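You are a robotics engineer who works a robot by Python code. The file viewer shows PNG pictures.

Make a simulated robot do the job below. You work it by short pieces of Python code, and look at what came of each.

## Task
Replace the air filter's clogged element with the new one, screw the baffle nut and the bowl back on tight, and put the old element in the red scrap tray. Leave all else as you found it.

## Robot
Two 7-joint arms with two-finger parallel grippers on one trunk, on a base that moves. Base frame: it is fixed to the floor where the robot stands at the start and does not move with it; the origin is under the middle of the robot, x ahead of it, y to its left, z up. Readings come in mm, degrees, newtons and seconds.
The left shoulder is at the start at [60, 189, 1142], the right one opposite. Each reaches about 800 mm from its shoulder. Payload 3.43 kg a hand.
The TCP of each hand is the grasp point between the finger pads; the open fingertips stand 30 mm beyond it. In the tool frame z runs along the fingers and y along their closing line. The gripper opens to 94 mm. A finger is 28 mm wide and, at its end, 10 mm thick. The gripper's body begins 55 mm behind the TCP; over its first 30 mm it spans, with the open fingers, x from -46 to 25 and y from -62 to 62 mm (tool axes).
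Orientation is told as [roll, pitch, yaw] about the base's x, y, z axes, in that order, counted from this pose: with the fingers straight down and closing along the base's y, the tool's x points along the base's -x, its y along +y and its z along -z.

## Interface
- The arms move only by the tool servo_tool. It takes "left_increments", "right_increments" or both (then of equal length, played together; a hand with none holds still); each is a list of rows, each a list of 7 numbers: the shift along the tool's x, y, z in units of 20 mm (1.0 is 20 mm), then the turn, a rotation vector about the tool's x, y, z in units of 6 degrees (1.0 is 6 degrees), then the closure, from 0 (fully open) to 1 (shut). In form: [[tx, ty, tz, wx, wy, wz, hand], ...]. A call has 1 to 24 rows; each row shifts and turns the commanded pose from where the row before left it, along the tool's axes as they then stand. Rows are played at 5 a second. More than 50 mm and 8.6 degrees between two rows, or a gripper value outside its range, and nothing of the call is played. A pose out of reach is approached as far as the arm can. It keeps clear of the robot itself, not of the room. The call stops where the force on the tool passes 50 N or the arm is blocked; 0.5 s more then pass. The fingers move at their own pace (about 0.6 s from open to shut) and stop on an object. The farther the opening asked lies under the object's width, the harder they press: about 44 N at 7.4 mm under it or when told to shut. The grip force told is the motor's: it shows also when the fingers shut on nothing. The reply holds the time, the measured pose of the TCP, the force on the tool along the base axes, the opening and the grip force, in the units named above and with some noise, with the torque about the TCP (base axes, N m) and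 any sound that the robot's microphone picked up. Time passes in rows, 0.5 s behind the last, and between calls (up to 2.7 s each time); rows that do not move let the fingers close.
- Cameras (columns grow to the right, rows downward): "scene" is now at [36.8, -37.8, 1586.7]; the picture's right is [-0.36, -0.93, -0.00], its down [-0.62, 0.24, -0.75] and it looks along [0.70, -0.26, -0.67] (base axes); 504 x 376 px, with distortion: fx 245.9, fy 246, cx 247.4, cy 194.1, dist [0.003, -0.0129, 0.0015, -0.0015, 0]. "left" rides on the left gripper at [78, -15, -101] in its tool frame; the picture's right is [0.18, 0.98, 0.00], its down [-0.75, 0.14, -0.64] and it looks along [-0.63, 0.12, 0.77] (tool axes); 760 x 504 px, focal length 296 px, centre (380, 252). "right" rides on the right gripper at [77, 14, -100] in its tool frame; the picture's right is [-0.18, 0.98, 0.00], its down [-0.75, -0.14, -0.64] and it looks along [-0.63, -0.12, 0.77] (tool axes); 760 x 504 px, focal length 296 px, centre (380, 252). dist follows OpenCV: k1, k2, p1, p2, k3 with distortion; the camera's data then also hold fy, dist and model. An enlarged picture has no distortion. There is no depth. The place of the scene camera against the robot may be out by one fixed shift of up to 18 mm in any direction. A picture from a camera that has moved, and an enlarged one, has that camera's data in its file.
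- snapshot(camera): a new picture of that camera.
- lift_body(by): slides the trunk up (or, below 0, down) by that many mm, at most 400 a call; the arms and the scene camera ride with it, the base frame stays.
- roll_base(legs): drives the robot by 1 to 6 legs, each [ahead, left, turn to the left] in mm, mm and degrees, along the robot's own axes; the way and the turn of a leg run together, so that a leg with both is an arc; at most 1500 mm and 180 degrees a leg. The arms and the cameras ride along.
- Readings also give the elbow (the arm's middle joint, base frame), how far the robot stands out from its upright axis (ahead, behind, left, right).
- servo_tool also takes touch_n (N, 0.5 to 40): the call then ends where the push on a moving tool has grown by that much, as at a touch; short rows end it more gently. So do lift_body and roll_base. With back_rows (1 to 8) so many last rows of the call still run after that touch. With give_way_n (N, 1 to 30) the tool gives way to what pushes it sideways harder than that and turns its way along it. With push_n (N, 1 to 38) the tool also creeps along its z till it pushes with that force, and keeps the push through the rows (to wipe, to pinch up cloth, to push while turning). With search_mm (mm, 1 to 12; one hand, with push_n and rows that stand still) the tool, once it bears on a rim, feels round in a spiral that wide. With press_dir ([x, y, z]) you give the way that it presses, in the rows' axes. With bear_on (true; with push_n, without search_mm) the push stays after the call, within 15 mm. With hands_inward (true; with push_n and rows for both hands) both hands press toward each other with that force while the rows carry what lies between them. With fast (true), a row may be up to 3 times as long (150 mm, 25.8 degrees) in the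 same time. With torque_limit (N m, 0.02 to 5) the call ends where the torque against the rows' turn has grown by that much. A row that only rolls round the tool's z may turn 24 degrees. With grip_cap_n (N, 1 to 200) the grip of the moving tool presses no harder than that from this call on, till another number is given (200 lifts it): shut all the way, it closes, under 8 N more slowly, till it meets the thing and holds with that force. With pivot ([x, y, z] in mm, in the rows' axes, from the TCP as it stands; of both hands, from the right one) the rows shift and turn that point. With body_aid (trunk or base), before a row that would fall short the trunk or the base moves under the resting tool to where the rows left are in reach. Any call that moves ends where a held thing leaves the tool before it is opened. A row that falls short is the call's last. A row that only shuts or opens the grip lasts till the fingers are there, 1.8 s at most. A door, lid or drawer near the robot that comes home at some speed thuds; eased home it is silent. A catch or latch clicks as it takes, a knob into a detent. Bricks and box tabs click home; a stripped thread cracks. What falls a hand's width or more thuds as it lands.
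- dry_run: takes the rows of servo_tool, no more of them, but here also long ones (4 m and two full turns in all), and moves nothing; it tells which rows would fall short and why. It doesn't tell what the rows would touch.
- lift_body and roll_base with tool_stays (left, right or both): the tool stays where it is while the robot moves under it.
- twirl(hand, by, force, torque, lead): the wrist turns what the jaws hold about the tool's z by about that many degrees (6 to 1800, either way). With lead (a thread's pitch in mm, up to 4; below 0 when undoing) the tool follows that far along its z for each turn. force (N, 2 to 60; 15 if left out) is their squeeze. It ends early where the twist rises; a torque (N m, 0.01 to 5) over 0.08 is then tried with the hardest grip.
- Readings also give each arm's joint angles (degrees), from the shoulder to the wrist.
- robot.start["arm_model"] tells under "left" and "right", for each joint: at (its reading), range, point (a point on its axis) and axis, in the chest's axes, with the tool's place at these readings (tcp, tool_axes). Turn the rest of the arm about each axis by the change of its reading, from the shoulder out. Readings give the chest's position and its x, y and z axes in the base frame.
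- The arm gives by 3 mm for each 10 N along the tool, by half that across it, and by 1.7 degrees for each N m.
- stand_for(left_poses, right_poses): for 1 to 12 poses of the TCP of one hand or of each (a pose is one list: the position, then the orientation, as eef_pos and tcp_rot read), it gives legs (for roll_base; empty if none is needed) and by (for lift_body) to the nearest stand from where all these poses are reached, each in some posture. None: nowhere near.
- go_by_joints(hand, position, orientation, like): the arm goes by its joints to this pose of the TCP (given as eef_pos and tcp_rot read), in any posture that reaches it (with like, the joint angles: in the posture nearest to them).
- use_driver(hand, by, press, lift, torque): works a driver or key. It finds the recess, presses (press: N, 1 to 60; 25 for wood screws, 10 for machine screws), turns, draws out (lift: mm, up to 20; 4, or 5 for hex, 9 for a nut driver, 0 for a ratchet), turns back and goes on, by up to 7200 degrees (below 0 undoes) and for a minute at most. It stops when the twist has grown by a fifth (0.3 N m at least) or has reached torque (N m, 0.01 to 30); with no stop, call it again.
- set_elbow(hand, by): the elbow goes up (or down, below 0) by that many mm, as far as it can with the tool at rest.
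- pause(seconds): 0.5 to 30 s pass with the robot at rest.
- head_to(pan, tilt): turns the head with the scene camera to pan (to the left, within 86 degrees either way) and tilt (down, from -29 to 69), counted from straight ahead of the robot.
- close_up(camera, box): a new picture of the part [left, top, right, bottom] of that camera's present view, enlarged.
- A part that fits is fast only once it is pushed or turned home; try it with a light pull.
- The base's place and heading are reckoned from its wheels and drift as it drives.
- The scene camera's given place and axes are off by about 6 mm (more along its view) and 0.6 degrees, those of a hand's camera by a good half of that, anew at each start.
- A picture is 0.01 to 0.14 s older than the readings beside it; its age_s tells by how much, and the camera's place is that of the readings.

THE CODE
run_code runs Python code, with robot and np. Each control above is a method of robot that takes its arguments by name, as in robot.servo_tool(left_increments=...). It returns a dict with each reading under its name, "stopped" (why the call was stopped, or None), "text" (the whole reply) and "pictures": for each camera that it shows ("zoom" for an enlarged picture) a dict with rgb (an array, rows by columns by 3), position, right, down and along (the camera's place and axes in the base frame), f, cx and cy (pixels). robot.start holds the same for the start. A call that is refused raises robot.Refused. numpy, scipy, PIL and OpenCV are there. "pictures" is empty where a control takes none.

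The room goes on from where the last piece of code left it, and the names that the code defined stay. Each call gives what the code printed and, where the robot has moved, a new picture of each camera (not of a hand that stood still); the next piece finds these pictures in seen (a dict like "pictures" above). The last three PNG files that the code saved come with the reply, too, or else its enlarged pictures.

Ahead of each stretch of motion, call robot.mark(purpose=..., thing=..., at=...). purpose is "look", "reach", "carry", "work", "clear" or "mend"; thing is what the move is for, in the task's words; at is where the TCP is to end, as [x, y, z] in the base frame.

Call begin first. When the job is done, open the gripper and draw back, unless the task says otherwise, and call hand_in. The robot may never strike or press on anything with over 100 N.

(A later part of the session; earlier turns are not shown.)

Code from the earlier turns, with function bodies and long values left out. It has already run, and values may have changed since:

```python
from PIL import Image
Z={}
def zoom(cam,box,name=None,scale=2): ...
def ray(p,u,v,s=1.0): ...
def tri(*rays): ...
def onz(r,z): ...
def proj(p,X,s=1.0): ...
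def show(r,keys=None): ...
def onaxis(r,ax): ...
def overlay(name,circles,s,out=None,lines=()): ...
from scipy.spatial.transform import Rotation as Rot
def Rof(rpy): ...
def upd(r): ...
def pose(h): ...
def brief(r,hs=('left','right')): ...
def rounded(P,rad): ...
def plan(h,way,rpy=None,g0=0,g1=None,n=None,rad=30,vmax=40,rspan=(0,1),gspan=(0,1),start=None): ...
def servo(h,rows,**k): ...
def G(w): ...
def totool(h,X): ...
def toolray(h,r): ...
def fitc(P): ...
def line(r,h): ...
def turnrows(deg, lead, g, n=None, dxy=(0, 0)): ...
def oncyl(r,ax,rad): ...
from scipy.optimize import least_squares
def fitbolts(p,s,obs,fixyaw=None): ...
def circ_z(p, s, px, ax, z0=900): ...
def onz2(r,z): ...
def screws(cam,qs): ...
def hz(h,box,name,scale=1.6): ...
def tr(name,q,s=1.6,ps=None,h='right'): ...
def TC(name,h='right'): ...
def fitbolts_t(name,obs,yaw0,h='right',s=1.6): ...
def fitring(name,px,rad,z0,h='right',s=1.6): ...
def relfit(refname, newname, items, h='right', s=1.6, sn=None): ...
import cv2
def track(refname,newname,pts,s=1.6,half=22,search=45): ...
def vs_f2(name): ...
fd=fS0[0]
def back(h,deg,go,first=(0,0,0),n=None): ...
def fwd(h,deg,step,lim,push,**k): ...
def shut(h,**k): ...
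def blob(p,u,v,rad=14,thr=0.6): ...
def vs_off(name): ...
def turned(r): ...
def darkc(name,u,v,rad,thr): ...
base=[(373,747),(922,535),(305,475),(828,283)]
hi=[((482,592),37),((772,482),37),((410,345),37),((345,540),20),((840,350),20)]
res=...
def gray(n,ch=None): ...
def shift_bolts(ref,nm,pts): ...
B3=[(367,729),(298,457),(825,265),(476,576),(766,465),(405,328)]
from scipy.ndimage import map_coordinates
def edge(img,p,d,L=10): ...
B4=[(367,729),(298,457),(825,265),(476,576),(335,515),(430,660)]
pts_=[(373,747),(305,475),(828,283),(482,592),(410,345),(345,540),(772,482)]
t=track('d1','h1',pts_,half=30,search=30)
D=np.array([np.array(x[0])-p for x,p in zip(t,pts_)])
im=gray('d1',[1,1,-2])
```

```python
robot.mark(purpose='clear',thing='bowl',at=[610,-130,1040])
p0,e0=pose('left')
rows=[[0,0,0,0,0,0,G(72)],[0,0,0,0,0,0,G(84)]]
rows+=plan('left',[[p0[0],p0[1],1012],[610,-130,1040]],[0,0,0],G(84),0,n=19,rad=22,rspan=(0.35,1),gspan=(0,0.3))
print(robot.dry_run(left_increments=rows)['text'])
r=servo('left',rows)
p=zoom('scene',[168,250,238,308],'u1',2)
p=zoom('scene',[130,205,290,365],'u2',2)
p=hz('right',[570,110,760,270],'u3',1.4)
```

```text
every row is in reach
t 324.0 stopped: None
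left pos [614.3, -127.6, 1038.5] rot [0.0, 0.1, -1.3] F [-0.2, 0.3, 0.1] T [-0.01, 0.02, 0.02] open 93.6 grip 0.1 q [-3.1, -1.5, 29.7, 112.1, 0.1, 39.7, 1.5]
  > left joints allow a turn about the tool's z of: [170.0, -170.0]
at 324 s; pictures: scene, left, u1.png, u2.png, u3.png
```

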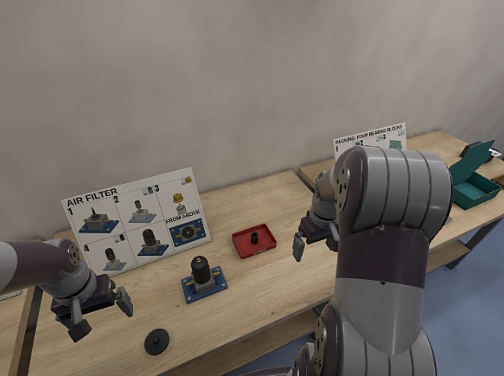

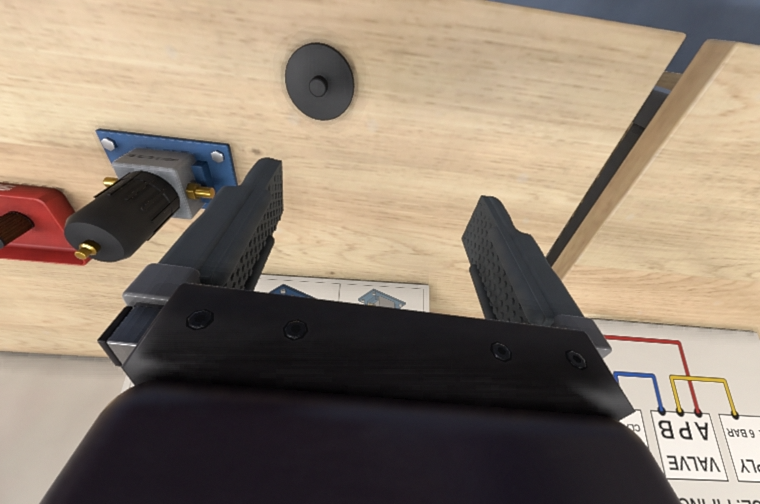

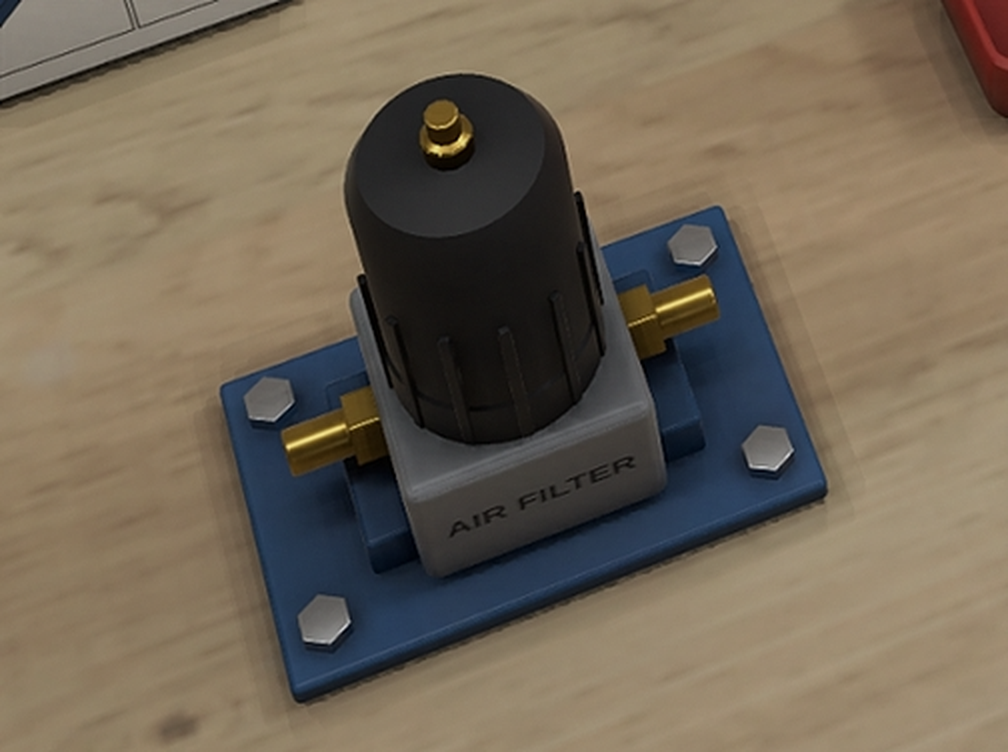

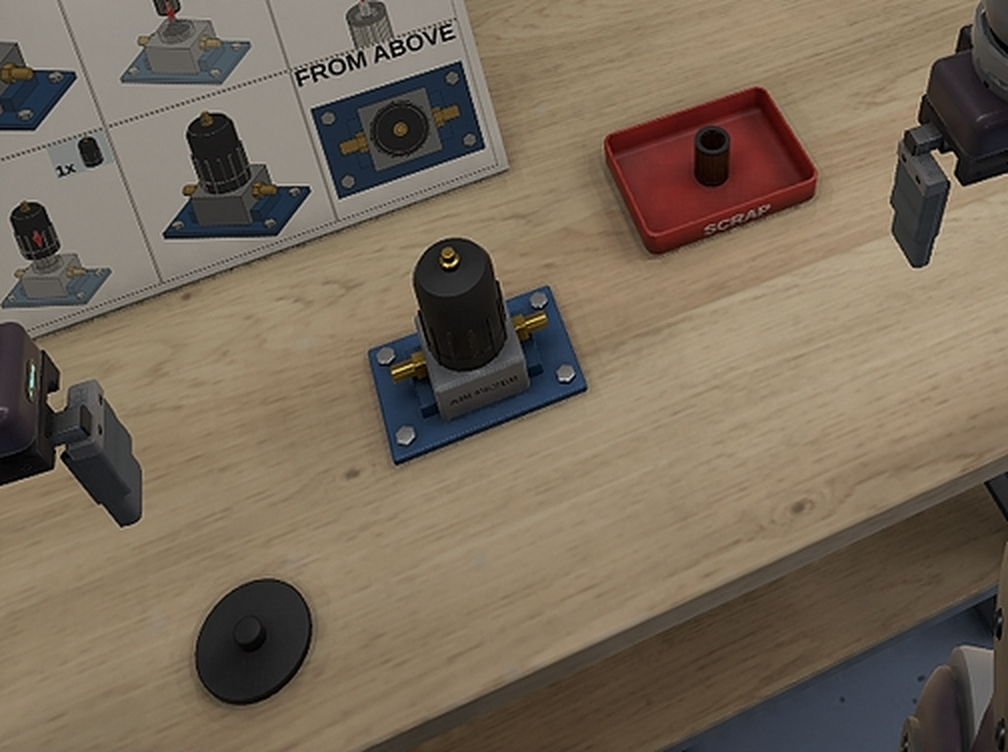

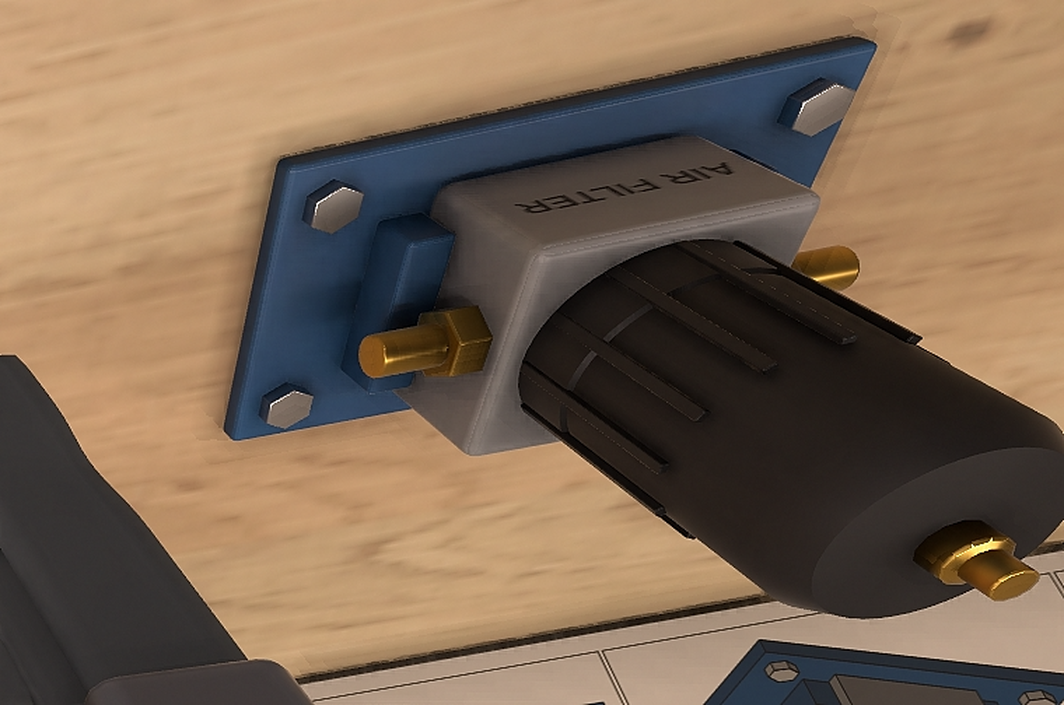

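Request:
hand_in()

```text
Handed in.
```

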